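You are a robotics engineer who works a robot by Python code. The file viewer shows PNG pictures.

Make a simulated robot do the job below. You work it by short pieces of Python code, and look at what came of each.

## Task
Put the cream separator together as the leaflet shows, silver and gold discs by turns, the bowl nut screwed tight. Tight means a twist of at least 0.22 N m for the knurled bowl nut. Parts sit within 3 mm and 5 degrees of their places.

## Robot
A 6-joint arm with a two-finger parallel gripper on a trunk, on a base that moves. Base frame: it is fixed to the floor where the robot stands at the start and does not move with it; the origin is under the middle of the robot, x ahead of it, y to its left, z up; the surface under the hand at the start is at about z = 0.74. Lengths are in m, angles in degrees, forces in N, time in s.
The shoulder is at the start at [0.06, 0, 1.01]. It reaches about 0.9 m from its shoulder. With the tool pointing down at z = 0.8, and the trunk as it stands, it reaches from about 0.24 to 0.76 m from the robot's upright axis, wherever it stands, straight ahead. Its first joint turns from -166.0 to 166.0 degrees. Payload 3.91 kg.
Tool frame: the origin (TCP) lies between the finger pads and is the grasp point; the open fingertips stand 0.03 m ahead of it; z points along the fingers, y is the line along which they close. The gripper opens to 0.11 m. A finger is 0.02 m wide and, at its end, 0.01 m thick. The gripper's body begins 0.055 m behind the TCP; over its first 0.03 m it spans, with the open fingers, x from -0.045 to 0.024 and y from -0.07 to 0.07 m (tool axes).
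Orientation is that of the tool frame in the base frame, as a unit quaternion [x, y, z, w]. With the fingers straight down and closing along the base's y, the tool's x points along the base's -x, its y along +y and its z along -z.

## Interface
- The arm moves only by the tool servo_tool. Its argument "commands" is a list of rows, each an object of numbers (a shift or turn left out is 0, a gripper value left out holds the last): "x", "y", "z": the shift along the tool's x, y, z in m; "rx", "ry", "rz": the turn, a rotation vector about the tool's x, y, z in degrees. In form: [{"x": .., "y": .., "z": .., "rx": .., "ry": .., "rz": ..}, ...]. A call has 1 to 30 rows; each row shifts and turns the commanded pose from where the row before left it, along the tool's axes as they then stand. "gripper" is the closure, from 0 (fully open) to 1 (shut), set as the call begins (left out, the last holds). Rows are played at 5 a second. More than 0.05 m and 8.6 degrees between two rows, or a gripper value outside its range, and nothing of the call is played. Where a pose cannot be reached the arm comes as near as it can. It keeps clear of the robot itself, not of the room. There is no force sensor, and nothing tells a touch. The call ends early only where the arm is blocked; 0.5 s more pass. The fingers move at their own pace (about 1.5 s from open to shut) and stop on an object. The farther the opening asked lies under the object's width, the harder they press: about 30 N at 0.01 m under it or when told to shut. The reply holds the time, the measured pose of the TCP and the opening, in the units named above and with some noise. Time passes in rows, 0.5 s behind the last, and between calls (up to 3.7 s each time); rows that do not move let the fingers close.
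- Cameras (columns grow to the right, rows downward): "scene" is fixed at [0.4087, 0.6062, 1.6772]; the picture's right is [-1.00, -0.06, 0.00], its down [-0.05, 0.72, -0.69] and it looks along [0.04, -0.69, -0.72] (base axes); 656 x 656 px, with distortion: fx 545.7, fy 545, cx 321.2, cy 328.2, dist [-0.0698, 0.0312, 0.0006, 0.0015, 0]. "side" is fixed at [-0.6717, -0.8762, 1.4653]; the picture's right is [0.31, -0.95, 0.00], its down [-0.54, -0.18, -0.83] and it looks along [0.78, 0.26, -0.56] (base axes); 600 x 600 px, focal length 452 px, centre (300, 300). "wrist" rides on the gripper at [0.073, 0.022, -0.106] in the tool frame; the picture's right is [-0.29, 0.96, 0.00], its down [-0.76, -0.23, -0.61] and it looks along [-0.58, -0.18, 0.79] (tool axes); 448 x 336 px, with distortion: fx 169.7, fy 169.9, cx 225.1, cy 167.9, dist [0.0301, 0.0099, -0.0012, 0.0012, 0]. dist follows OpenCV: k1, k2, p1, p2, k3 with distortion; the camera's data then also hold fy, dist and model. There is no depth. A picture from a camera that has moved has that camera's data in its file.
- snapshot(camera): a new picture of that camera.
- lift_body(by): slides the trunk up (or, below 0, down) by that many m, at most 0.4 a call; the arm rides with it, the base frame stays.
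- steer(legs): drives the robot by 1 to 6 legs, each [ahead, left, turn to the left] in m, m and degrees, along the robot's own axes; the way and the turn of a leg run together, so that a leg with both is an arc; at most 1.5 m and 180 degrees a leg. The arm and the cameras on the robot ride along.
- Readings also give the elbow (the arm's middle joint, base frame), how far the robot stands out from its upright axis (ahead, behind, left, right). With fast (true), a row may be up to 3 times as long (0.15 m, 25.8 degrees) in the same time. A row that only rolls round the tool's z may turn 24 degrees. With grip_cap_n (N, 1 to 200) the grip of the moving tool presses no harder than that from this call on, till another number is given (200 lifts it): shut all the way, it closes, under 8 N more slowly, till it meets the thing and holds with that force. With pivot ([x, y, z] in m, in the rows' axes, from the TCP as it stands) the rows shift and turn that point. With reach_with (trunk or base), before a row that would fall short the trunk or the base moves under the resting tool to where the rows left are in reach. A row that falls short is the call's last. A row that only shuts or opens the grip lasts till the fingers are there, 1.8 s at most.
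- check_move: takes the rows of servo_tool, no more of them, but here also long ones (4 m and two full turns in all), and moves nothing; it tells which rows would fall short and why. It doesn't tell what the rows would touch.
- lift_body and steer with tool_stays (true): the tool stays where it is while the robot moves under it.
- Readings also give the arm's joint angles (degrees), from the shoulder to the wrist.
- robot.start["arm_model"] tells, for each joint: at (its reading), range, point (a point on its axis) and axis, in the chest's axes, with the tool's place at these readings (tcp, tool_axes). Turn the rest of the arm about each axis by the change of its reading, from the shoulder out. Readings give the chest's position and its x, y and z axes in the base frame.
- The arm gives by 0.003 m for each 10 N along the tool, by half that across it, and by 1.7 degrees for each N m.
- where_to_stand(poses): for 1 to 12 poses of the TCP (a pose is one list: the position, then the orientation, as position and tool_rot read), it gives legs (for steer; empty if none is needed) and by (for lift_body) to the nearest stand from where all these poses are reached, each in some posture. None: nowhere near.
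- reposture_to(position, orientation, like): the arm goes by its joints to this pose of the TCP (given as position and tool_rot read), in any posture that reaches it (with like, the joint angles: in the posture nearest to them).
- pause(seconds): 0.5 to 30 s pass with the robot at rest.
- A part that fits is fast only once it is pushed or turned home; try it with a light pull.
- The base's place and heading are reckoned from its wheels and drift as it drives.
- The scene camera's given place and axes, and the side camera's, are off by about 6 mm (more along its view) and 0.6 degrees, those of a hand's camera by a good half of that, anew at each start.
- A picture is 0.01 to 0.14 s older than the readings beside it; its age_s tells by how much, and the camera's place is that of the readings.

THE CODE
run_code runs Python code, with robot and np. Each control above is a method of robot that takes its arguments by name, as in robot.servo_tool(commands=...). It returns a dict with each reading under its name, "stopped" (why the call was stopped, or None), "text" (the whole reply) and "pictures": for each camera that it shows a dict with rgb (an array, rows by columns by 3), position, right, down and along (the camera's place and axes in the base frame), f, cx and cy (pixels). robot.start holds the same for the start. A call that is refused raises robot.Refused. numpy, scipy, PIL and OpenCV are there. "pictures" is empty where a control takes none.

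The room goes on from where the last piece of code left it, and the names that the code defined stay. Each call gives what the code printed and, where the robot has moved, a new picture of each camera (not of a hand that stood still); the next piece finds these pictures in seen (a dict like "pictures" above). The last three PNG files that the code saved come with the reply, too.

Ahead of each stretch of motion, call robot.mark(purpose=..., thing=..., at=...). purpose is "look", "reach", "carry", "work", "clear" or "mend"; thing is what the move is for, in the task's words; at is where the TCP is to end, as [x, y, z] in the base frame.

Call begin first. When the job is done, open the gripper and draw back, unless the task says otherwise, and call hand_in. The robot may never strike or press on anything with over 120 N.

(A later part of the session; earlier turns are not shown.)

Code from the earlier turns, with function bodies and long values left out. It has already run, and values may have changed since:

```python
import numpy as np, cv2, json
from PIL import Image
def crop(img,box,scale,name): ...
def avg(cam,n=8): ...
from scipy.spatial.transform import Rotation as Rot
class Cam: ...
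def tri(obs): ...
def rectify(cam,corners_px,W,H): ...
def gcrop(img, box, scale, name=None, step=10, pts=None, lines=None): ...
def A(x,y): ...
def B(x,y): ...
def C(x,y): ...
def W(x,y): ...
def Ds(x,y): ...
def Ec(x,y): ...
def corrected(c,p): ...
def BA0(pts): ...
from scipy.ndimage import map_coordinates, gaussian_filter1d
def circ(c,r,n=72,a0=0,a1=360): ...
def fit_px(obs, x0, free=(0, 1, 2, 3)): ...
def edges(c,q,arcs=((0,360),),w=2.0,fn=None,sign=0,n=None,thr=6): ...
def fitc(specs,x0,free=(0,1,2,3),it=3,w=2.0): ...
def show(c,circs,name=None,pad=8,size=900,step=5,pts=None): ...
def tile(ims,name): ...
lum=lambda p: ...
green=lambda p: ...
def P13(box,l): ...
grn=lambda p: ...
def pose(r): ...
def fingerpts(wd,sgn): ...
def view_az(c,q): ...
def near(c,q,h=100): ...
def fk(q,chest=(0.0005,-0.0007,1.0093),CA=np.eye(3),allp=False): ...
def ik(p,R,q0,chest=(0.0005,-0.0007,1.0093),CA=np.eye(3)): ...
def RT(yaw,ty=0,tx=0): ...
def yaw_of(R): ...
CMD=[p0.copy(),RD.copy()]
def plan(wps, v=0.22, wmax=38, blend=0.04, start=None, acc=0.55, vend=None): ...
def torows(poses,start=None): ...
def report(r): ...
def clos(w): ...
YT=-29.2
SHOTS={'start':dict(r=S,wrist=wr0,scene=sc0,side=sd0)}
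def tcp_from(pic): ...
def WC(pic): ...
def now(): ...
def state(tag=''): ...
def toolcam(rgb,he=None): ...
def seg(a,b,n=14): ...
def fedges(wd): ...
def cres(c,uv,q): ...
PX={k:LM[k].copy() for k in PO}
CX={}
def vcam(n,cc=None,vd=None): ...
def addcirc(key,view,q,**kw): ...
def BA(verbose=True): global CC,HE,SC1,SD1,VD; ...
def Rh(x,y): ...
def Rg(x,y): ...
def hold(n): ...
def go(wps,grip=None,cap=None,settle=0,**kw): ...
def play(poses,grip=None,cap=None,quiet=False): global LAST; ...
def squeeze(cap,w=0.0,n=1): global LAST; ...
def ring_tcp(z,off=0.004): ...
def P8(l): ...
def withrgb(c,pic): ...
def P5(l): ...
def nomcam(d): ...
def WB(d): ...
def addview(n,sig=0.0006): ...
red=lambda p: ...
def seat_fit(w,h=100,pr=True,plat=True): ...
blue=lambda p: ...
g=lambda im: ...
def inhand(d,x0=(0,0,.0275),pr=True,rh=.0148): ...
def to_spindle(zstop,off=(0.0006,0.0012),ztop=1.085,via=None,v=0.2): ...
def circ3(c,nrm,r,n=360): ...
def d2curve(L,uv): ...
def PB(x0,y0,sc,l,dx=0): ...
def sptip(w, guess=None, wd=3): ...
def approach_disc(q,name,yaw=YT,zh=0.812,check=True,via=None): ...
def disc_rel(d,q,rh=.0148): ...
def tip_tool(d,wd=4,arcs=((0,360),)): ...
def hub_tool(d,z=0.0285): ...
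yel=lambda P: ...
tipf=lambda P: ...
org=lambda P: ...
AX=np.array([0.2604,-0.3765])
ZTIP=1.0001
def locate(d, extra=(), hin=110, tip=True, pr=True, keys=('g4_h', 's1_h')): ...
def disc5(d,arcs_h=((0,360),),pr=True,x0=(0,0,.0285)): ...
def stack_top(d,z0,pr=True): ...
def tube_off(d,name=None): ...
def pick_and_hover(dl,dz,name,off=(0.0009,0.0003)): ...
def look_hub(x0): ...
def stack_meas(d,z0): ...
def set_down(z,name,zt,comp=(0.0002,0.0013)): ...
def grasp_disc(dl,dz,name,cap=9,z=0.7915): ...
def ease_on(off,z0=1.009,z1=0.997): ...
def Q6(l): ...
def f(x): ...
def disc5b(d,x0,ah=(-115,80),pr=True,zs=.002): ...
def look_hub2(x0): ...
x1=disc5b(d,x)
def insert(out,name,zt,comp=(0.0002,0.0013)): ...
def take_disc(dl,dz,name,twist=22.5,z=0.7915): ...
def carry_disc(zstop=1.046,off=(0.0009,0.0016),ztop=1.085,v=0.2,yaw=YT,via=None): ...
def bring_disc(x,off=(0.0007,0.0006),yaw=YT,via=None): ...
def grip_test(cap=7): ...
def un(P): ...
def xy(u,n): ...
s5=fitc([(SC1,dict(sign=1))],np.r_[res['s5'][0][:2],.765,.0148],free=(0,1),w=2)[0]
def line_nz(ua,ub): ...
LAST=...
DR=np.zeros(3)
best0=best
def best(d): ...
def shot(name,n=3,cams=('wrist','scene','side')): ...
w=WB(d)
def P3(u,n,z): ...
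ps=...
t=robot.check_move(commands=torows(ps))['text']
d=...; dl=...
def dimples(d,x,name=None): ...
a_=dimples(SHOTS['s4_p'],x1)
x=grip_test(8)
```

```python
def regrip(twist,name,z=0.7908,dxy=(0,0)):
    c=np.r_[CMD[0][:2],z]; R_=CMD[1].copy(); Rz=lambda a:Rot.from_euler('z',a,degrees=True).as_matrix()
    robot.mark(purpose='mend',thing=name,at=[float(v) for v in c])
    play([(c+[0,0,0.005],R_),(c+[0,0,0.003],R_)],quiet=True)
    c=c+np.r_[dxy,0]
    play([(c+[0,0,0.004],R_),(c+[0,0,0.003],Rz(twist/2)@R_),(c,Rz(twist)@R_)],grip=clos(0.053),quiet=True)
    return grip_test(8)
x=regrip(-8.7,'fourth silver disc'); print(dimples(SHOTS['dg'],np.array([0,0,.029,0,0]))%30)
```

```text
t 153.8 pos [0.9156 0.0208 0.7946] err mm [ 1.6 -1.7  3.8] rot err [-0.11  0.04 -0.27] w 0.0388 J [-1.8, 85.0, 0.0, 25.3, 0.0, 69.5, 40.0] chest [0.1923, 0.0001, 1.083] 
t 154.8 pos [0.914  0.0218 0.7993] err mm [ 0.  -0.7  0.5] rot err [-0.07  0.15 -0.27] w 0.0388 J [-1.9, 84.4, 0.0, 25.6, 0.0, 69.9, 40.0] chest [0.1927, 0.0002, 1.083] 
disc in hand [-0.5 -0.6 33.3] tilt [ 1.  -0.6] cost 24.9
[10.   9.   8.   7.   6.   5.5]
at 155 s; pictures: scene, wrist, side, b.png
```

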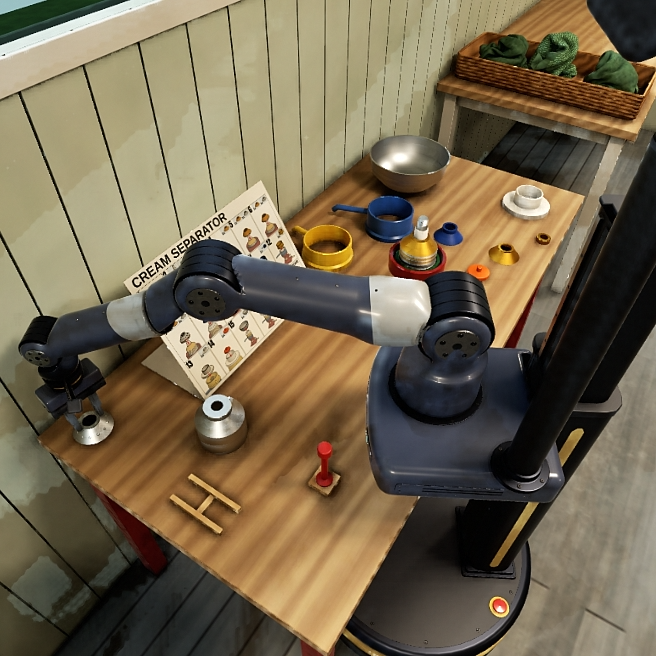

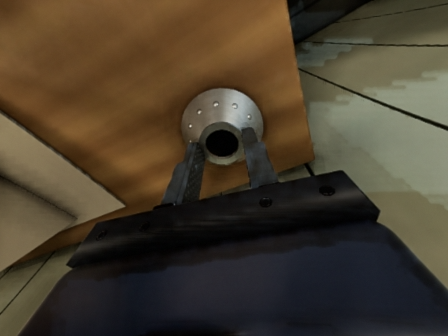

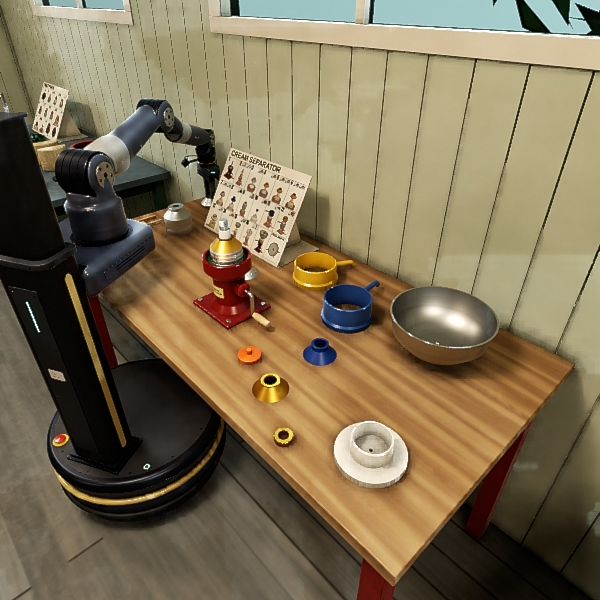

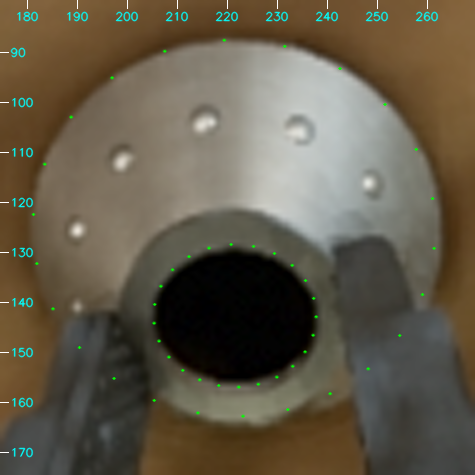

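```python
robot.mark(purpose='carry',thing='fourth silver disc',at=[float(AX[0]),float(AX[1]),0.988])
x=np.array([0.0008,0,0.029,0,0])
a_=np.r_[AX+[0.0008,0.0005],0]
ps=plan([(CMD[0]+[0,0,0.085],None),(P3(0.45,0.63,0.97),None),(P3(0.26,0.57,1.03),RT(YT)),(P3(-0.08,0.47,1.08),None),(a_+[0,0,1.085],None),(a_+[0,0,1.048],None)],v=0.2,blend=0.05,vend=(0.055,0.05),acc=0.35)
t=robot.check_move(commands=torows(ps[:30]))['text']; print(len(ps),t)
r=play(ps+[ps[-1]])
d=shot('dt',cams=('wrist',)); x=disc5b(d,x,ah=(-180,180)); c,p,R=locate(d,tip=False)
o=(p+R@x[:3])[:2]-AX; print('over tip, off',(o*1000).round(1))
tc=toolcam(d['wrist']['rgb']); tp=R.T@(np.r_[AX,ZTIP]-p); n=np.array([x[3],x[4],1.])
gcrop(g(tc.rgb),(175,80,270,175),5,'a.png',step=10,lines=[tc.proj(np.vstack([circ3(x[:3],n,.0149,24),circ3(x[:3]+n*.026,n,.0412,24)])),tc.proj(circ(tp,.0092,24))])
```

```text
31 every row is in reach
t 162.6 pos [ 0.2623 -0.3774  1.0484] err mm [ 1.1 -1.4  0.4] rot err [-0.11  0.03  0.02] w 0.0388 J [88.1, 19.7, 0.0, 98.1, -0.1, 62.3, -58.8] chest [0.189, -0.0007, 1.0828] 
disc in hand [ 0.2 -0.2 29.1] tilt [0.6 0.1] cost 9.5
locate n 3 shift [0.2 0.6 1.1] [0.   0.06 0.02] tcp-axis [ 1.5 -0.2] z 1.0486 true-cmd [ 0.7 -0.7  0.6]
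over tip, off [ 1.1 -0.2]
at 163 s; pictures: scene, wrist, side, a.png
```

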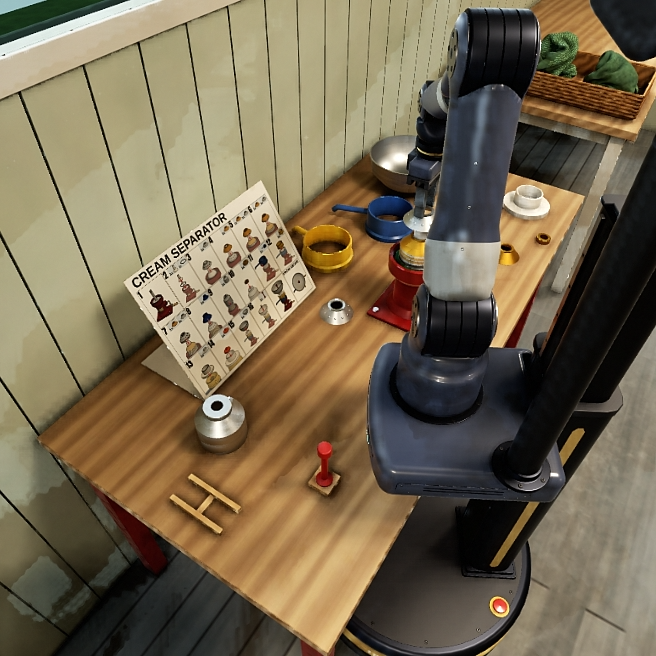

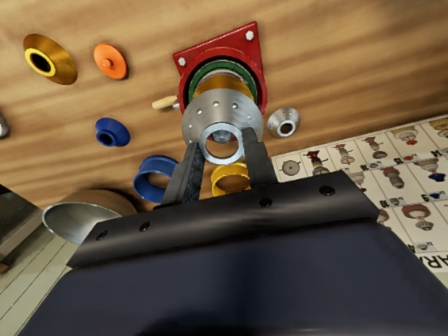

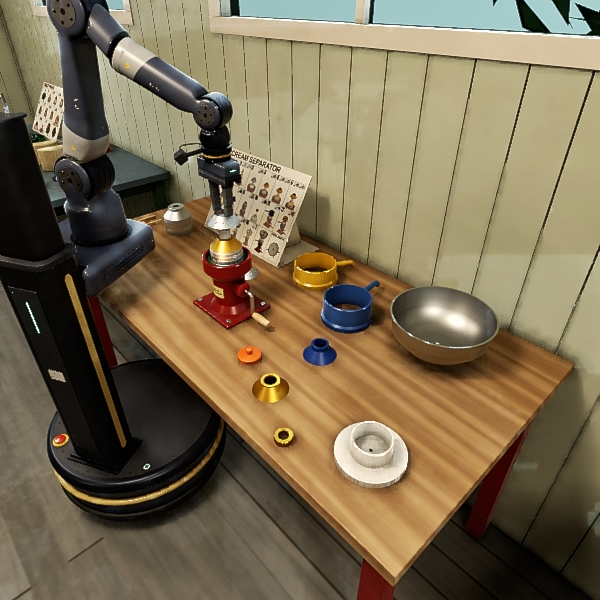

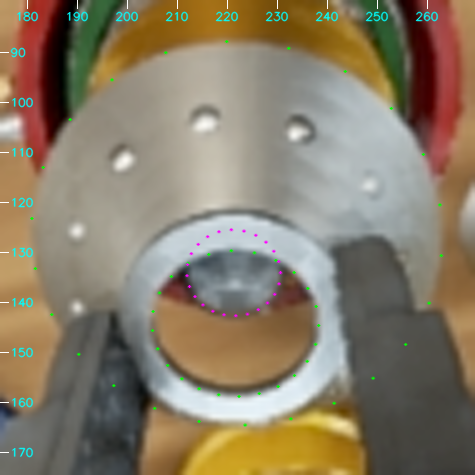

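```python
xk=x.copy()
xy_=CMD[0][:2]-o*0.7
go([(np.r_[xy_,1.04],None),(np.r_[xy_,1.011],None)],v=0.045,settle=2)
out=look_hub2(x)
```

```text
t 164.1 pos [ 0.2614 -0.3771  1.0114] err mm [ 1.  -1.3  0.4] rot err [-0.11  0.03  0.02] w 0.0388 J [88.2, 23.2, 0.0, 100.9, -0.1, 56.0, -58.9] chest [0.189, -0.0007, 1.0828] 
locate n 3 shift [-0.   0.6  0.5] [ 0.03  0.05 -0.03] tcp-axis [ 0.6 -0. ] z 1.0119 true-cmd [ 0.6 -0.7  0.9]
disc in hand [ 1.2  0.1 27.9] tilt [-1.8 -0.4] cost 16.5
hub off [-0.3  0.8] z 0.98
at 164 s; pictures: scene, wrist, side, a.png
```

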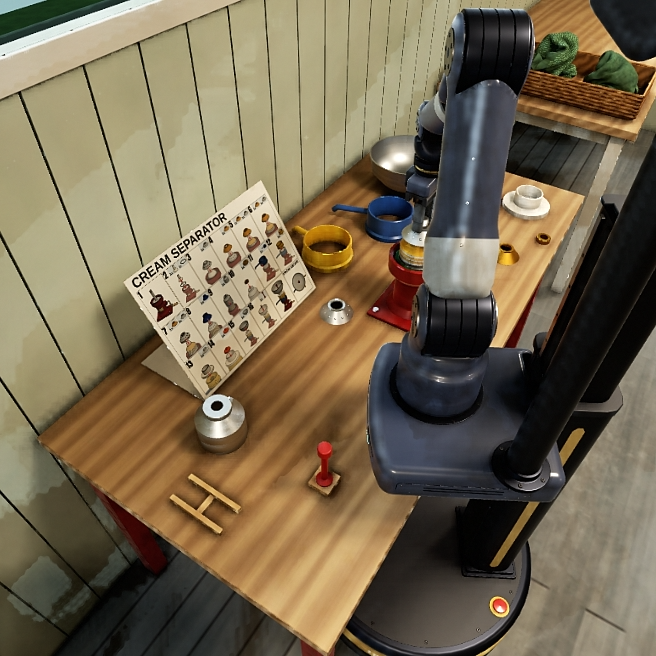

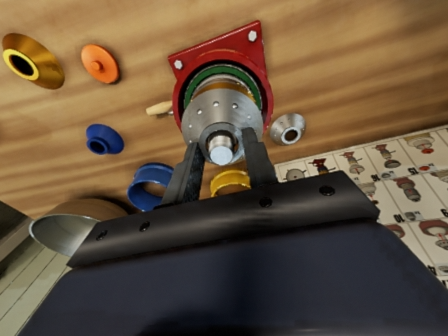

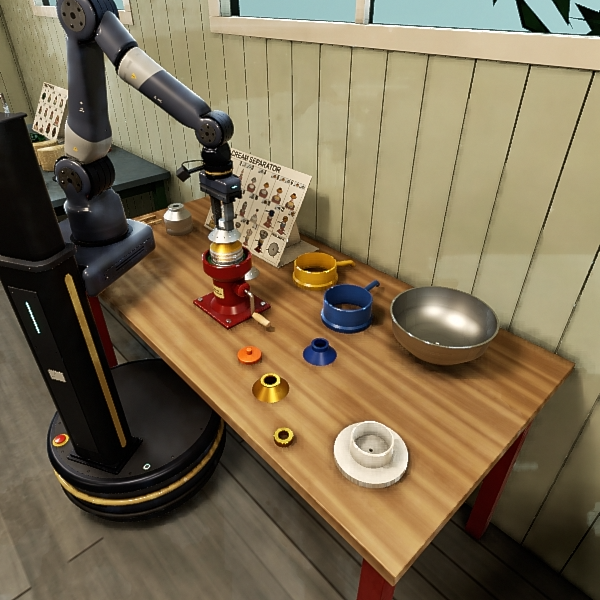

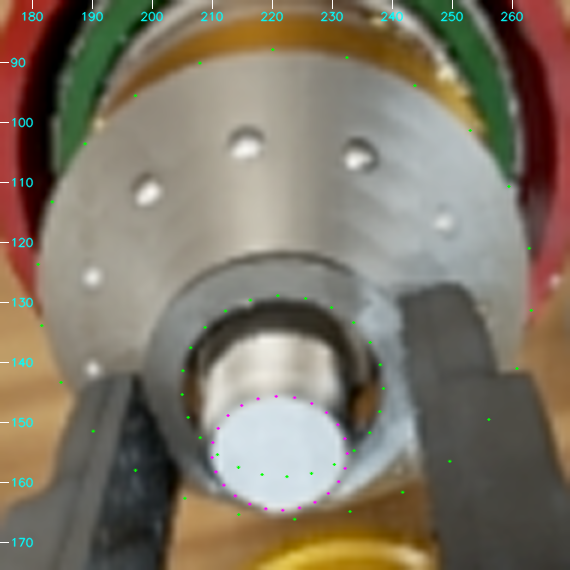

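```python
out=(np.array([0.0005,0,0.029,0,0]),np.array([0.0,0.0004]))
d=insert(out,'fourth silver disc',0.957,comp=(0.0,0.0005))
```

```text
t 165.9 pos [ 0.2614 -0.3776  0.9981] err mm [ 1.  -1.4  0.1] rot err [-0.11  0.03  0.02] w 0.0388 J [88.3, 24.6, 0.0, 101.6, -0.1, 53.8, -59.0] chest [0.189, -0.0007, 1.0828] 
disc in hand [ 1.1  0.3 27.2] tilt [-1.5 -0.9] cost 26.8
rim moved mm 0.2
t 167.1 pos [ 0.26   -0.3771  0.9887] err mm [-0.4 -1.4  1.7] rot err [-0.11  0.03  0.02] w 0.0388 J [88.3, 25.6, 0.0, 102.5, -0.1, 51.9, -59.0] chest [0.189, -0.0008, 1.0828] 
t 167.7 pos [ 0.2596 -0.3764  0.9893] err mm [-0.8 -0.7  2.3] rot err [-0.11  0.03  0.02] w 0.0566 J [88.4, 25.6, 0.0, 102.6, -0.1, 51.8, -59.1] chest [0.189, -0.0007, 1.0828] 
locate n 1 shift [ 0.1  0.7 -0.1] [ 0.04 -0.    0.02] tcp-axis [-0.4  1.2] z 0.9883 true-cmd [-0.4  0.5  1.3]
collar off [ 0.5 -0.3] 0.33 free [ 0.2 -0. ] 0.9581 0.18
tube off [ 0.3 -0.8] 0.3 free z [-1.1  0.7] 0.9764 0.24
at 168 s; pictures: scene, wrist, side, a.png
```

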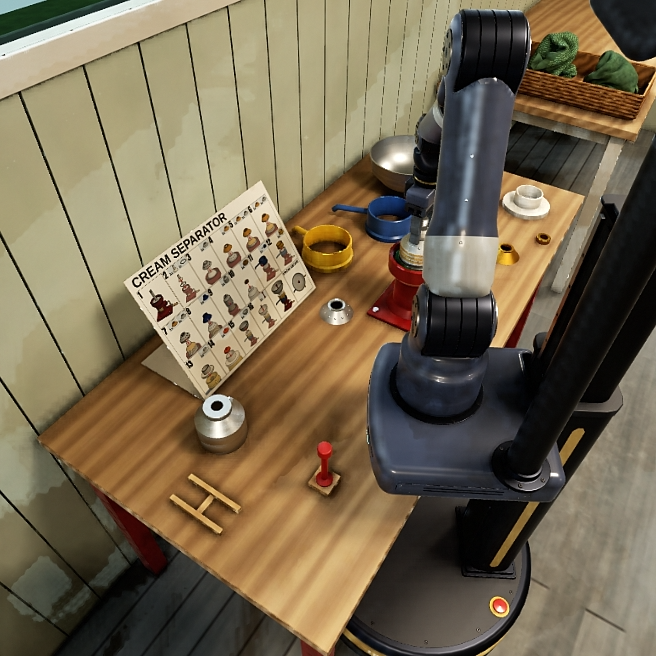

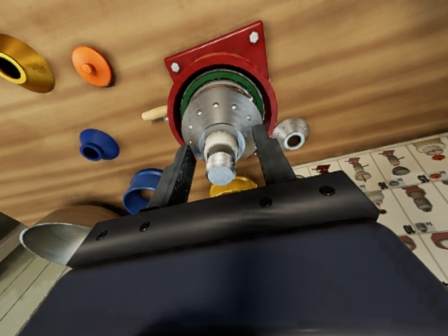

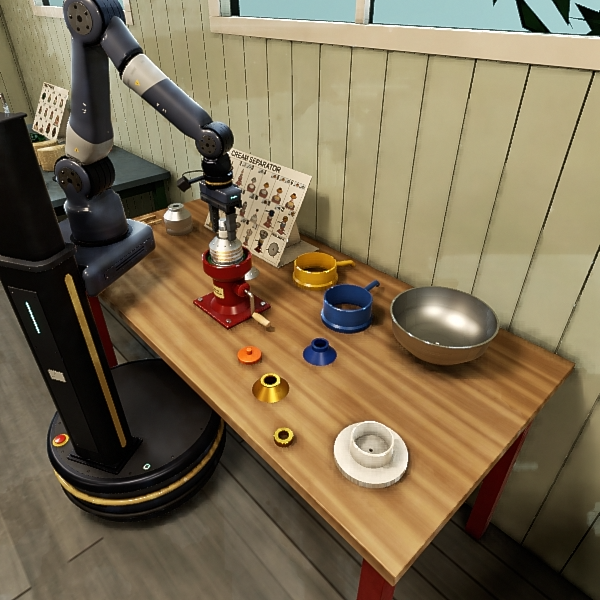

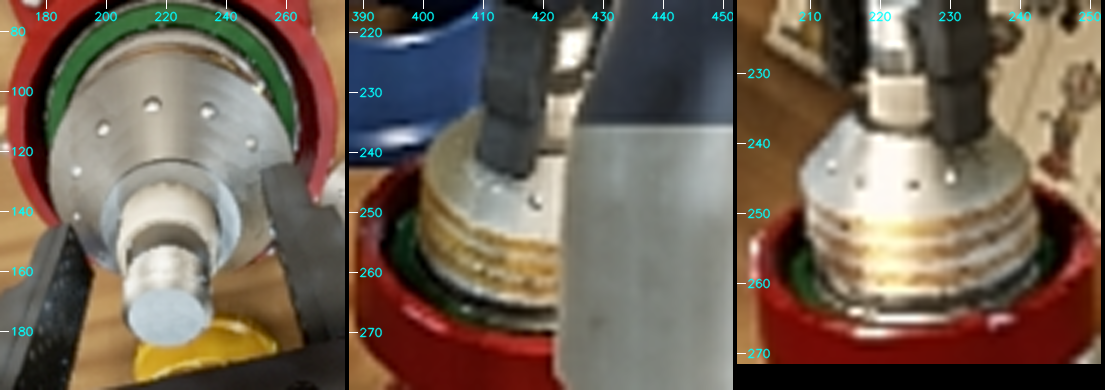

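```python
q=CX['g4_h']
r=approach_disc(q,'fourth gold disc',check=True)
d=shot('g4_h',n=4); dl,dz,rms=disc_rel(d,q)
if rms<0.4 and np.linalg.norm(dl)<0.006:
    go([(np.r_[CMD[0][:2]+dl,0.7915-0.5*dz],None)],v=0.05,grip=clos(0.053))
    x=grip_test(8)
```

```text
t 171.9 pos [-0.0045 -0.5962  0.8129] err mm [ 0.8 -1.8  0.9] rot err [-0.11  0.03  0.02] w 0.0566 J [113.1, 78.8, 0.0, 35.2, -0.1, 65.9, -83.8] chest [0.1893, -0.0012, 1.0828] 
hole [-0.0054 -0.5964  0.765   0.0148] 0.21 free z 0.7669 tcp [-0.0044 -0.5955  0.8132] delta [-1.  -0.8] dz 1.2
t 172.8 pos [-0.0069 -0.5964  0.7926] err mm [-0.6 -1.2  1.7] rot err [ 0.22 -0.06  0.02] w 0.0536 J [113.2, 81.5, 0.0, 33.2, -0.1, 65.3, -83.9] chest [0.1892, -0.0013, 1.0828] 
t 174.2 pos [-0.0068 -0.5955  0.7953] err mm [-0.5 -0.3  4.4] rot err [ 0.19 -0.17  0.02] w 0.0412 J [113.3, 81.4, 0.0, 33.1, 0.0, 65.6, -84.0] chest [0.1893, -0.0009, 1.0828] 
t 175.3 pos [-0.0074 -0.5956  0.7999] err mm [-1.1 -0.4  1. ] rot err [ 0.3  -0.2   0.02] w 0.0412 J [113.2, 80.6, 0.0, 33.8, 0.0, 65.8, -84.0] chest [0.1892, -0.0012, 1.0828] 
disc in hand [-0.4 -0.4 29.8] tilt [ 0.6 -0.1] cost 11.8
at 175 s; pictures: scene, wrist, side, b.png
```

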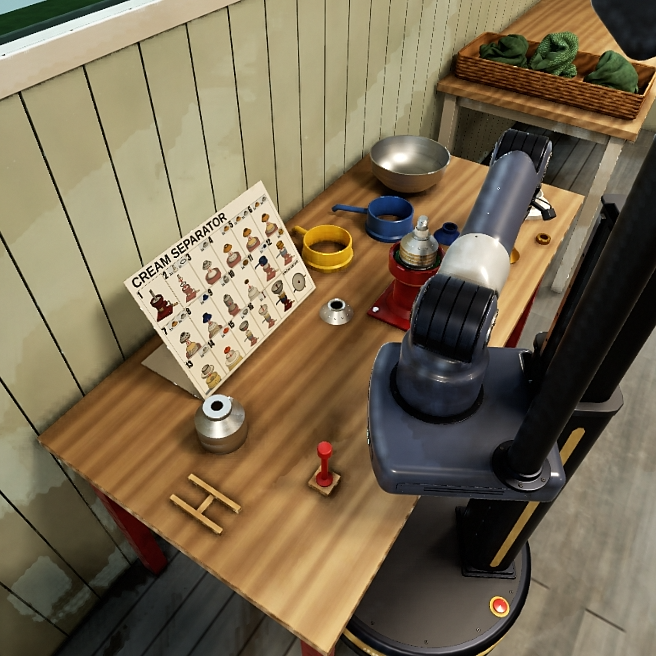

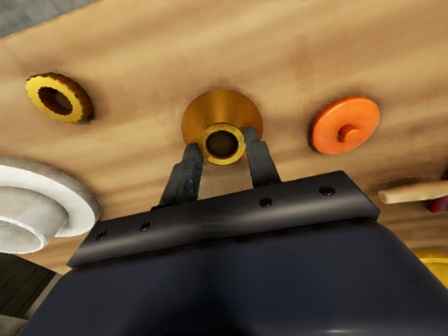

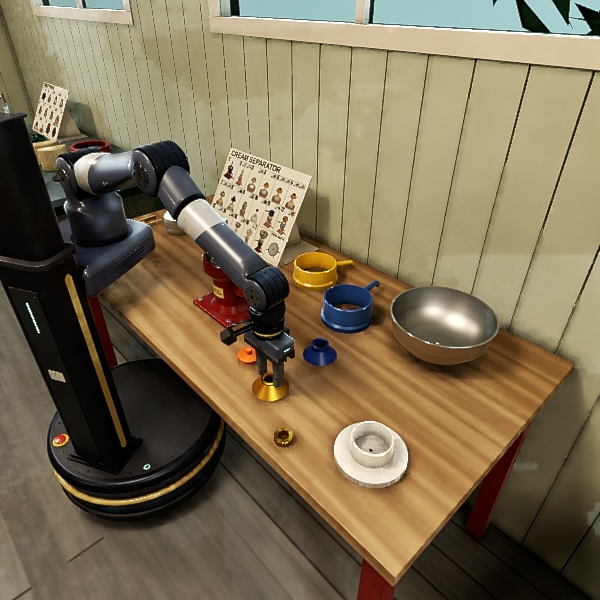

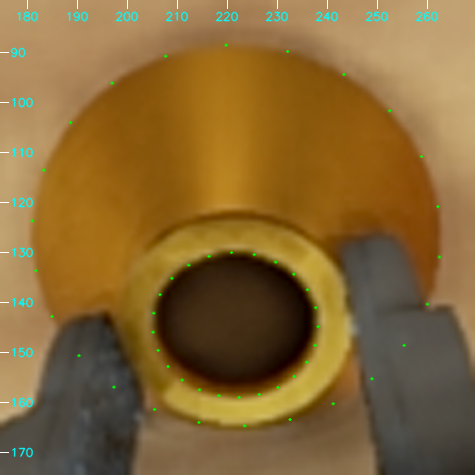

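```python
x=regrip(-14.5,'fourth gold disc')
```

```text
t 178.7 pos [-0.006  -0.5974  0.7942] err mm [ 0.3 -2.2  3.4] rot err [-0.15 -0.06 -0.2 ] w 0.0395 J [113.2, 81.3, 0.0, 33.4, 0.0, 65.2, -69.3] chest [0.1894, -0.0008, 1.0828] 
t 179.8 pos [-0.0063 -0.5946  0.7993] err mm [-0.   0.6  0.5] rot err [ 0.   0.  -0.2] w 0.0395 J [113.3, 80.7, 0.0, 33.9, 0.1, 65.4, -69.4] chest [0.1892, -0.0012, 1.0828] 
disc in hand [ 0.6 -0.1 29.5] tilt [ 0.4 -0.3] cost 16.3
at 180 s; pictures: scene, wrist, side, b.png
```

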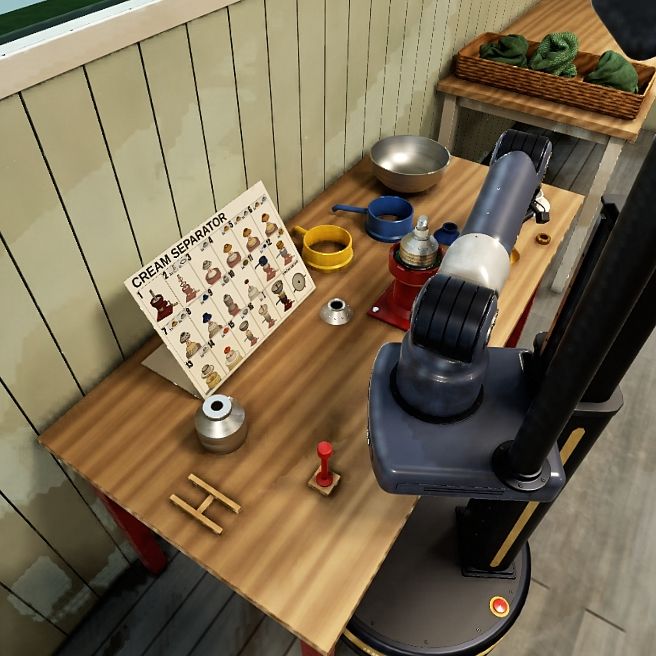

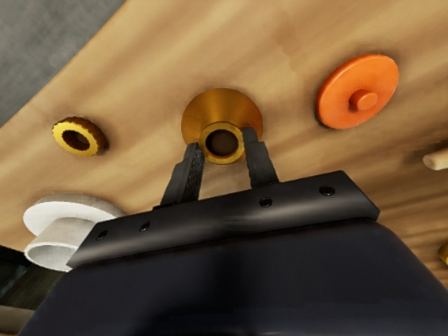

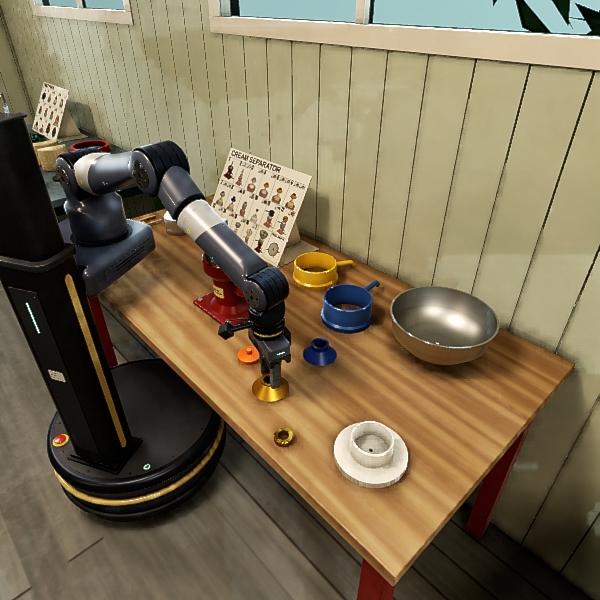

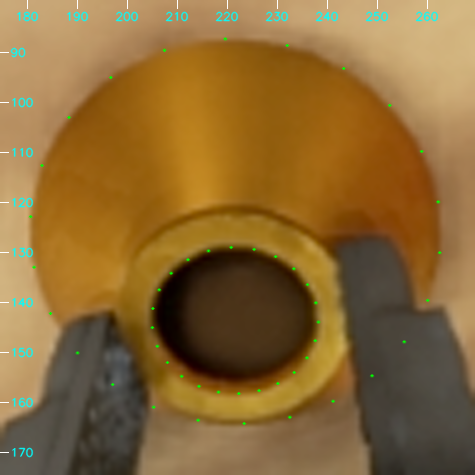

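```python
robot.mark(purpose='carry',thing='fourth gold disc',at=[float(AX[0]),float(AX[1]),0.992])
out=bring_disc(x,off=(-0.0003,0.0002)); xk=disc5b(SHOTS['dt'],x,ah=(-180,180))
```

```text
t 184.9 pos [ 0.2598 -0.3765  1.0478] err mm [-0.8  0.1  1.8] rot err [ 0.05 -0.25 -0.23] w 0.0391 J [88.5, 19.6, 0.0, 98.4, 0.3, 62.0, -59.2] chest [0.1899, -0.0011, 1.0832] 
disc in hand [ 0.6 -0.2 29.3] tilt [ 0.2 -0.1] cost 13.2
numpy/_core/fromnumeric.py:3860: RuntimeWarning: Mean of empty slice.
  return _methods._mean(a, axis=axis, dtype=dtype,
numpy/_core/_methods.py:144: RuntimeWarning: invalid value encountered in scalar divide
  ret = ret.dtype.type(ret / rcount)
locate n 2 shift [ 0.3  1.  -0.5] [ 0.04 -0.01  0.01] tcp-axis [0.2 0.9] z 1.0468 true-cmd [-0.   1.   0.8]
over tip, off [-0.3  1.1]
t 186.4 pos [ 0.261  -0.3799  1.0115] err mm [ 0.4 -3.3  0.5] rot err [ 0.05 -0.25 -0.23] w 0.0391 J [88.5, 23.3, 0.0, 100.8, 0.3, 56.0, -59.3] chest [0.1899, -0.0011, 1.0832] 
locate n 2 shift [-0.4  1.4  0.1] [ 0.02 -0.03 -0.04] tcp-axis [-0.2 -0.9] z 1.0112 true-cmd [-0.4 -0.8  0.2]
disc in hand [ 1.4 -0.1 28.4] tilt [-1.5 -0.2] cost 23.7
hub off [-1.2 -0.1] z 0.9788
disc in hand [ 0.6 -0.2 29.3] tilt [ 0.2 -0.1] cost 13.2
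at 186 s; pictures: scene, wrist, side, a.png
```

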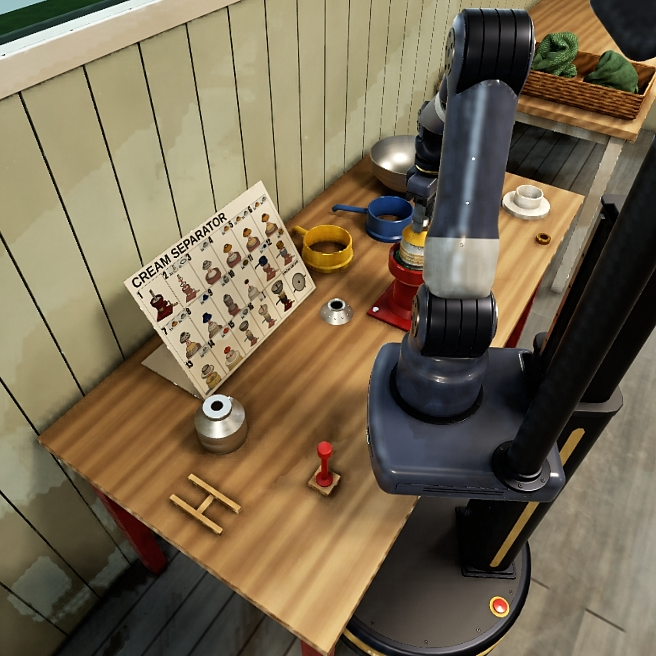

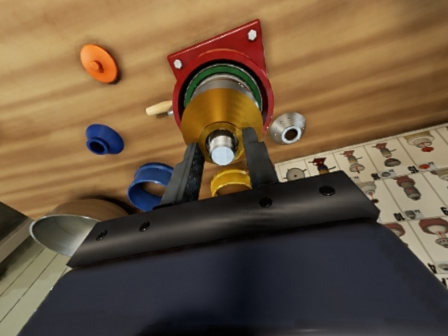

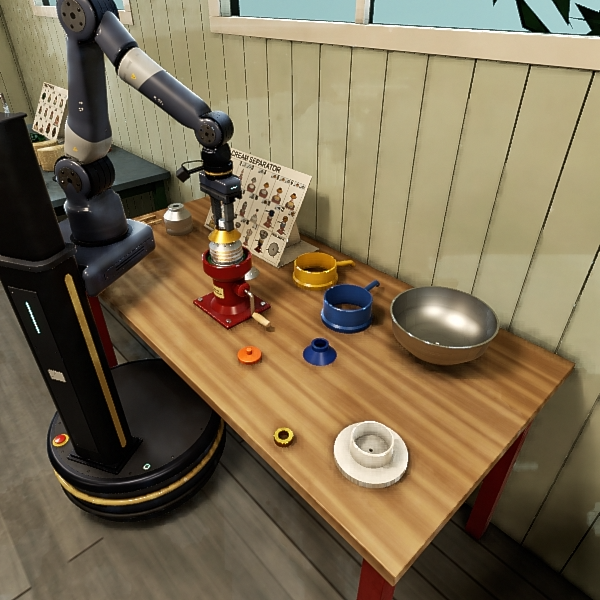

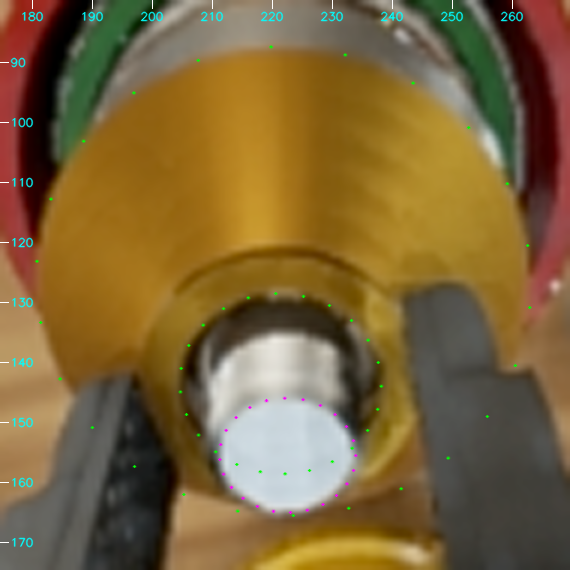

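```python
out=(np.array([0.0008,0,0.029,0,0]),np.array([-0.0009,-0.0004]))
d=insert(out,'fourth gold disc',0.962,comp=(0.0,0.0))
```

```text
t 188.2 pos [ 0.2624 -0.3779  0.9996] err mm [ 0.9 -1.7  1.6] rot err [ 0.05 -0.25 -0.23] w 0.0391 J [88.3, 24.6, 0.0, 101.7, 0.3, 53.7, -59.0] chest [0.1899, -0.0011, 1.0832] 
disc in hand [ 2.2  0.3 26.2] tilt [-2.8 -1.1] cost 22.5
rim moved mm 0.2
t 188.9 pos [ 0.2624 -0.3778  0.9931] err mm [ 0.9 -1.6  1.1] rot err [ 0.05 -0.25 -0.23] w 0.0391 J [88.2, 25.2, 0.0, 102.2, 0.3, 52.7, -58.9] chest [0.1898, -0.0012, 1.0832] 
t 189.4 pos [ 0.262  -0.3782  0.9926] err mm [ 0.5 -2.   0.6] rot err [ 0.05 -0.25 -0.23] w 0.0561 J [88.2, 25.3, 0.0, 102.1, 0.3, 52.7, -59.0] chest [0.1899, -0.0011, 1.0832] 
locate n 1 shift [-0.2  0.7 -0.4] [0.04 0.03 0.02] tcp-axis [ 1.9 -0. ] z 0.9924 true-cmd [ 0.8 -0.3  0.4]
collar off [ 1.6 -0.4] 0.2 free [ 1.3 -0.1] 0.9632 0.12
tube off [0.9 0. ] 0.52 free z [-0.9  2. ] 0.9782 0.42
at 189 s; pictures: scene, wrist, side, a.png
```

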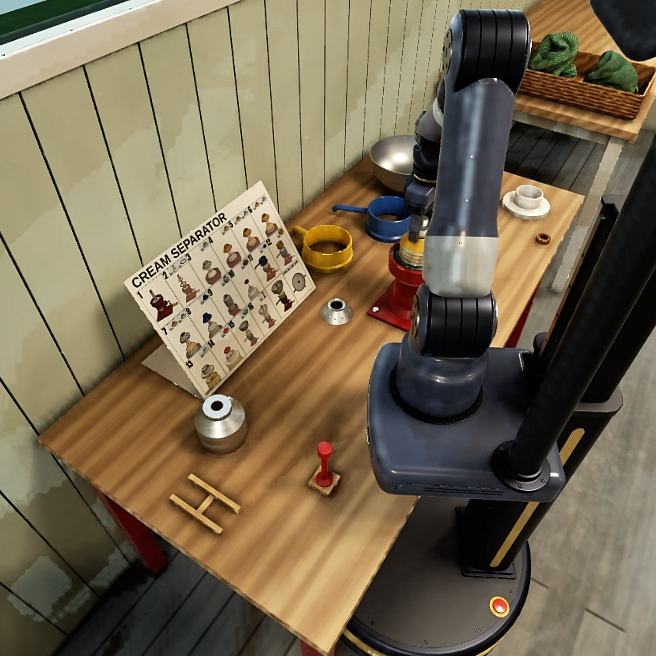

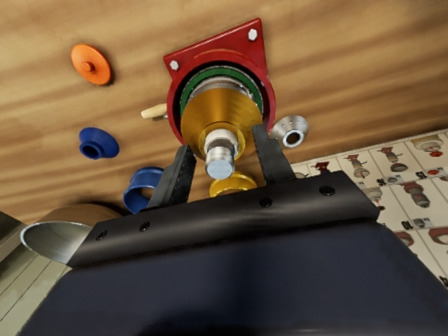

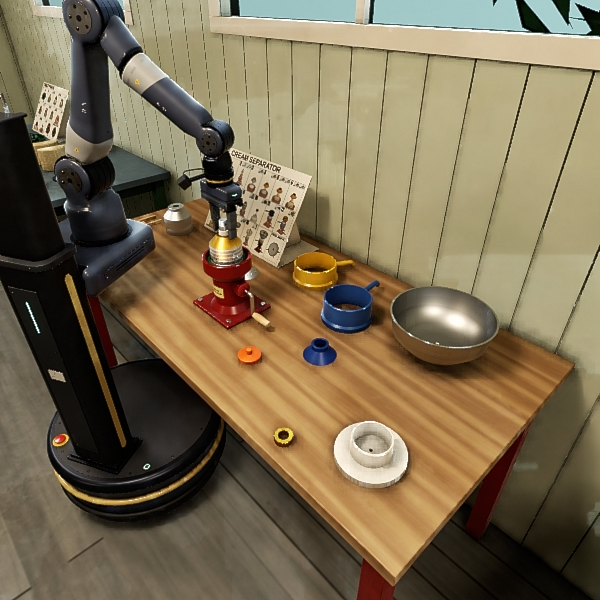

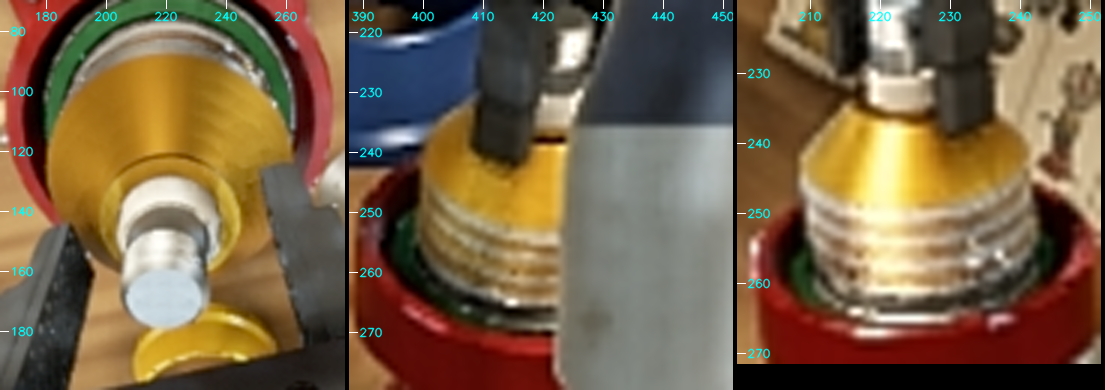

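```python
def dimples_w(c,q):
    az=np.radians(view_az(c,q)+np.arange(-80,80,0.5)); rr=np.linspace(.026,.037,23)
    P=np.r_[q[:2],0.765]+np.array([0,0,-1.])*(0.0023+(rr[:,None,None]-.021)*1.173)+rr[:,None,None]*np.stack([np.cos(az),np.sin(az),0*az],1)[None]
    uv=c.proj(P.reshape(-1,3)).reshape(len(rr),len(az),2); L=c.rgb.mean(2)
    U=map_coordinates(L,[uv[...,1],uv[...,0]],order=1); U=U-gaussian_filter1d(U,14,axis=1)
    pr=gaussian_filter1d((U**2).mean(0),4)
    from scipy.signal import find_peaks
    return np.degrees(az[find_peaks(pr,distance=36,prominence=pr.max()*.12)[0]]).round(1)
q=CX['s1_h']
for n_ in('drv1','rel','dp'):
    c=WB(SHOTS[n_]); h=fitc([(c,dict(sign=1))],q,free=(0,1),w=3)[0]; a_=dimples_w(c,h); print(n_,a_,a_%30)
c=WB(SHOTS['s5_h']); a_=dimples_w(c,[0.9154,0.0226]); print('s5 (flat at yaw -37.9)',a_%30)
```

```text
drv1 [ 88.1 118.1 148.1 177.1 207.1] [28.1 28.1 28.1 27.1 27.1]
rel [118.  142.  160.5 179.5 199.5 236.5] [28.  22.  10.5 29.5 19.5 26.5]
dp [116.9 139.4 160.4 180.4 199.4 235.4] [26.9 19.4 10.4  0.4 19.4 25.4]
s5 (flat at yaw -37.9) [15.1 15.6 14.6 13.6 12.6]
at 189 s; pictures: none, as the robot has not moved
```

```python
robot.mark(purpose='reach',thing='fifth silver disc',at=[float(q[0]),float(q[1]),0.792])
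c=CMD[0]
ps=plan([(np.r_[c[:2],1.058],None),(np.r_[c[:2]+[0.11,0.025],1.055],RT(-55)),(np.r_[q[:2],0.97],RT(-96.7)),(np.r_[q[:2],0.825],None)],blend=0.03,vend=(0.08,0.03))
t=robot.check_move(commands=torows(ps))['text']; print(len(ps),t)
r=play(ps+[ps[-1]]*2,grip=clos(0.053))
d=shot('s1_h',n=10,cams=('wrist',)); dl,dz,rms=disc_rel(d,q)
w=WB(d)
L0,L1,L2,L3=[PX['L%d'%i] for i in range(4)]
ex=((L1-L0)+(L2-L3))/2; ey=((L3-L0)+(L2-L1))/2; Wd,Hd=np.linalg.norm(ex),np.linalg.norm(ey); ex/=Wd; ey-=ex*(ex@ey); ey/=np.linalg.norm(ey); print(Wd,Hd,ex,ey)
def flat(c,x0,x1,y0,y1,res=0.00012):
    X,Y=np.meshgrid(np.arange(x0,x1,res),np.arange(y0,y1,res))
    uv=c.proj((L2+X[...,None]*ex+Y[...,None]*ey).reshape(-1,3)).reshape(*X.shape,2).astype(np.float32)
    return cv2.remap(c.rgb,uv[...,0],uv[...,1],cv2.INTER_CUBIC)
Image.fromarray(flat(w,-0.15,0.005,-0.105,0.005)).save('a.png')
```

```text
17 every row is in reach
t 194.0 pos [ 0.4386 -0.3426  0.8258] err mm [0.4 0.7 0.8] rot err [ 0.1   0.24 -0.11] w 0.0534 J [61.1, 49.7, 0.0, 101.9, -0.2, 28.6, 35.8] chest [0.1897, -0.0017, 1.0836] 
hole [ 0.4369 -0.3437  0.765   0.0148] 0.12 free z 0.7653 tcp [ 0.4383 -0.3431  0.8265] delta [-1.4 -0.6] dz 1.5
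0.41886587493833316 0.2987737802096763 [-0.4845292  -0.87472686 -0.00918537] [-0.42726437  0.245807   -0.8700713 ]
at 194 s; pictures: scene, wrist, side, a.png
```

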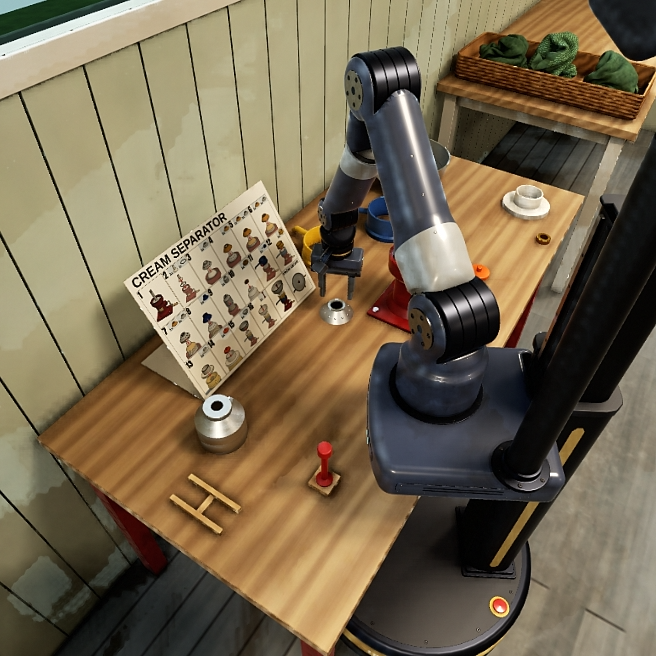

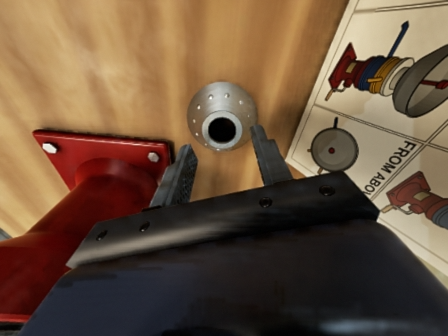

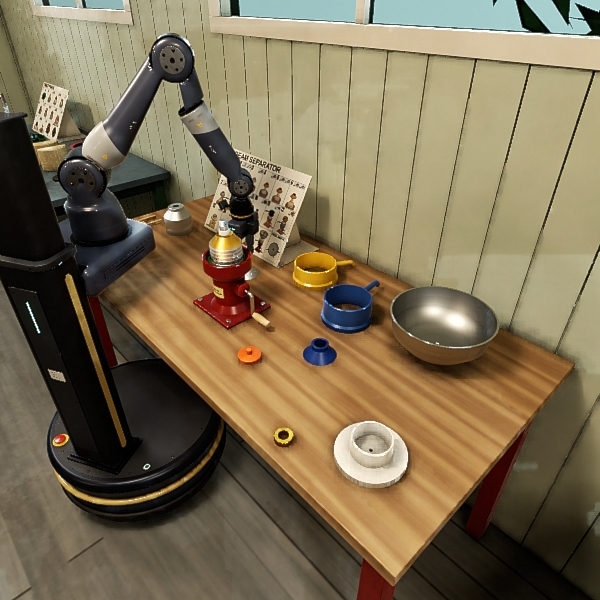

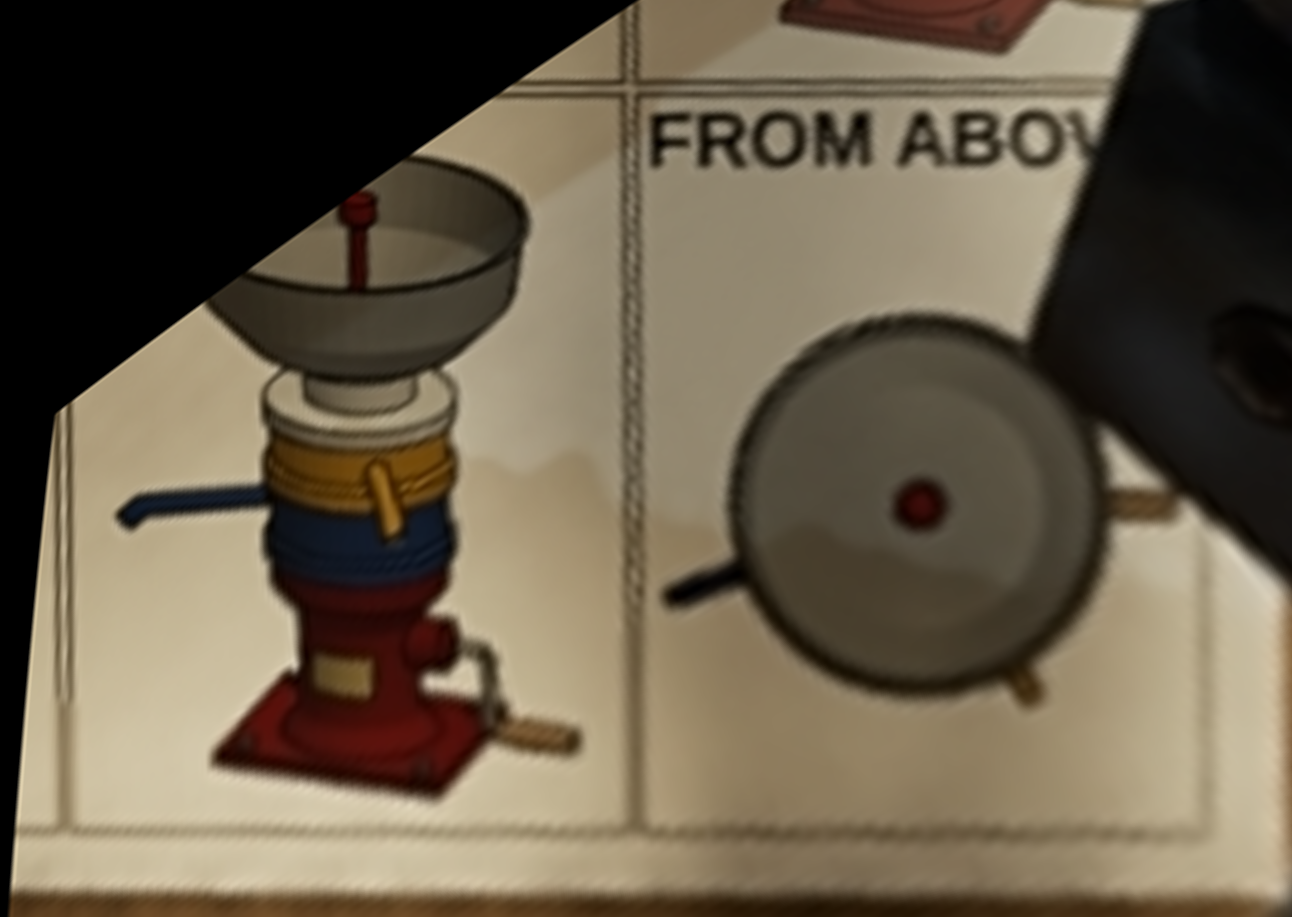

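```python
go([(np.r_[CMD[0][:2]+dl,0.7915-0.5*dz],None)],v=0.06)
x=grip_test(8); print(dimples(SHOTS['dg'],np.array([0,0,.029,0,0]))%30)
```

```text
t 195.2 pos [ 0.4372 -0.3428  0.7912] err mm [0.4 1.1 0.4] rot err [ 0.26  0.23 -0.11] w 0.0534 J [61.4, 55.3, 0.0, 100.7, -0.2, 24.2, 35.5] chest [0.1897, -0.0017, 1.0836] 
t 196.6 pos [ 0.4362 -0.3448  0.7947] err mm [-0.6 -0.9  3.9] rot err [ 0.01  0.16 -0.11] w 0.0423 J [61.4, 54.8, 0.0, 100.8, -0.2, 24.5, 35.4] chest [0.1894, -0.0014, 1.0836] 
t 197.9 pos [ 0.4369 -0.345   0.7989] err mm [ 0.1 -1.1  0.1] rot err [ 0.1   0.24 -0.11] w 0.0326 J [61.5, 54.0, 0.0, 100.9, -0.2, 25.2, 35.4] chest [0.1897, -0.0017, 1.0836] 
disc in hand [ 2.2 -0.2 29.4] tilt [-1.4  0.6] cost 18.9
[ 1.  28.  24.5 22.  22.  16. ]
at 200 s; pictures: scene, wrist, side, b.png
```

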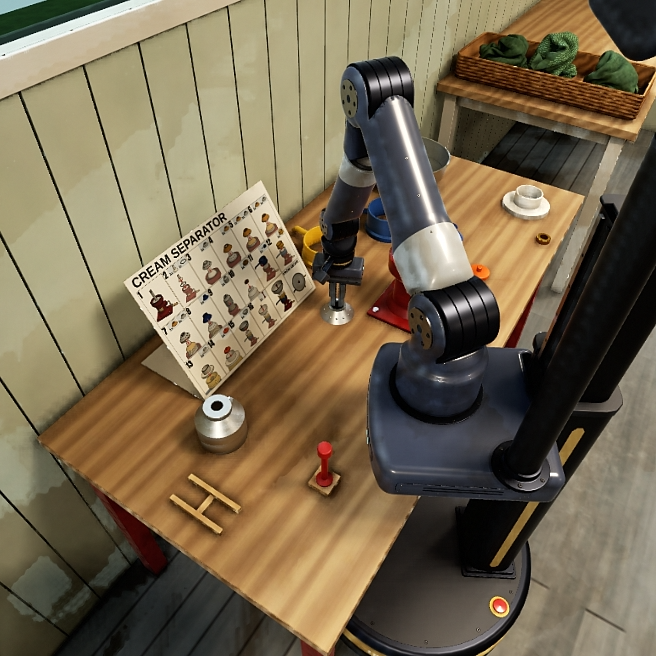

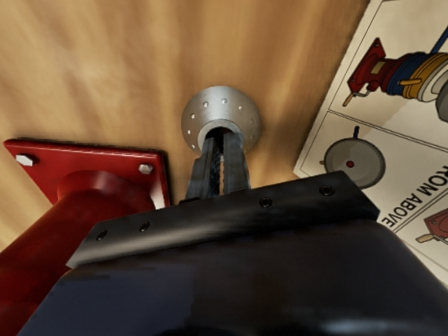

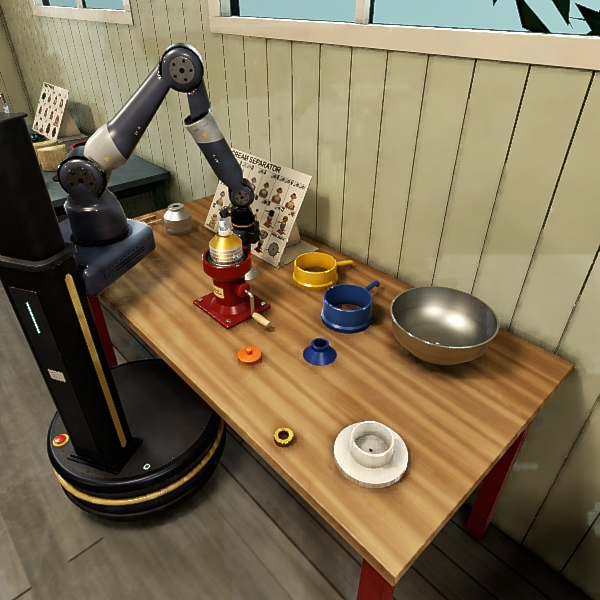

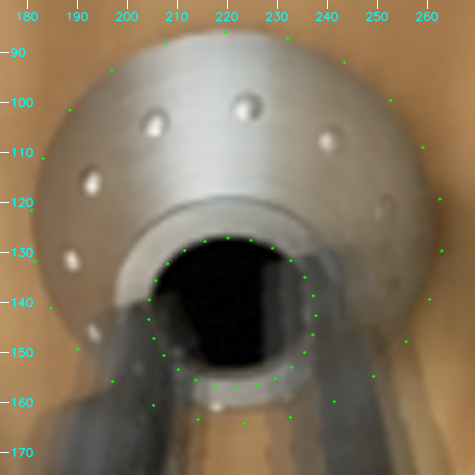

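```python
d=shot('s1_s',cams=('wrist',)); w=WB(d); p,R=best(d)
g0=w.onz((220.8,140.3),0.765)[0]
h=fitc([(w,dict(sign=1,arcs=near(w,g0,50)))],np.r_[g0,.0149],free=(0,1),w=3)
rim=fitc([(w,dict(arcs=near(w,g0,80)))],np.r_[g0[:2],.7393,.0412],free=(0,1),w=3)
print(h[:2],rim[:2],p, dimples_w(w,rim[0])%30)
dl=(h[0][:2]+rim[0][:2])/2-p[:2]; print(dl)
robot.mark(purpose='mend',thing='fifth silver disc',at=[float(h[0][0]),float(h[0][1]),0.792])
play([(np.r_[CMD[0][:2]+dl*k,0.799],CMD[1].copy()) for k in(0.3,0.7,1.0,1.0)],grip=clos(0.053),quiet=True)
go([(np.r_[CMD[0][:2],0.791],None)],v=0.03)
x=grip_test(8); print(dimples(SHOTS['dg'],np.array([0,0,.029,0,0]))%30)
```

```text
(array([ 0.43606318, -0.34371589,  0.765     ,  0.0149    ]), np.float64(0.12987982459912054)) (array([ 0.43620783, -0.34352021,  0.7393    ,  0.0412    ]), np.float64(0.3615879549354866)) [ 0.43691995 -0.34524491  0.79903638] [3.6 2.1 1.6 1.6]
[-0.00078444  0.00162686]
t 201.9 pos [ 0.4362 -0.342   0.7915] err mm [0.2 0.2 0.5] rot err [-0.01 -0.16 -0.03] w 0.0533 J [61.6, 54.9, 0.0, 101.3, 0.2, 23.7, 35.0] chest [0.1897, -0.0018, 1.0836] 
t 203.5 pos [ 0.4346 -0.3436  0.7944] err mm [-1.4 -1.4  3.4] rot err [-0.09 -0.08 -0.03] w 0.0386 J [61.6, 54.6, 0.0, 101.3, -0.1, 24.0, 35.2] chest [0.1895, -0.0015, 1.0836] 
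t 204.8 pos [ 0.4358 -0.3421  0.7997] err mm [-0.2  0.1  0.7] rot err [ 0.08 -0.09 -0.03] w 0.0386 J [61.5, 53.6, 0.0, 101.7, 0.1, 24.7, 35.1] chest [0.1897, -0.0017, 1.0836] 
disc in hand [-0.4  0.  29.2] tilt [-0.6 -0.6] cost 21.3
[22.5 22.  22.  24.5 20.5]
at 205 s; pictures: scene, wrist, side, b.png
```

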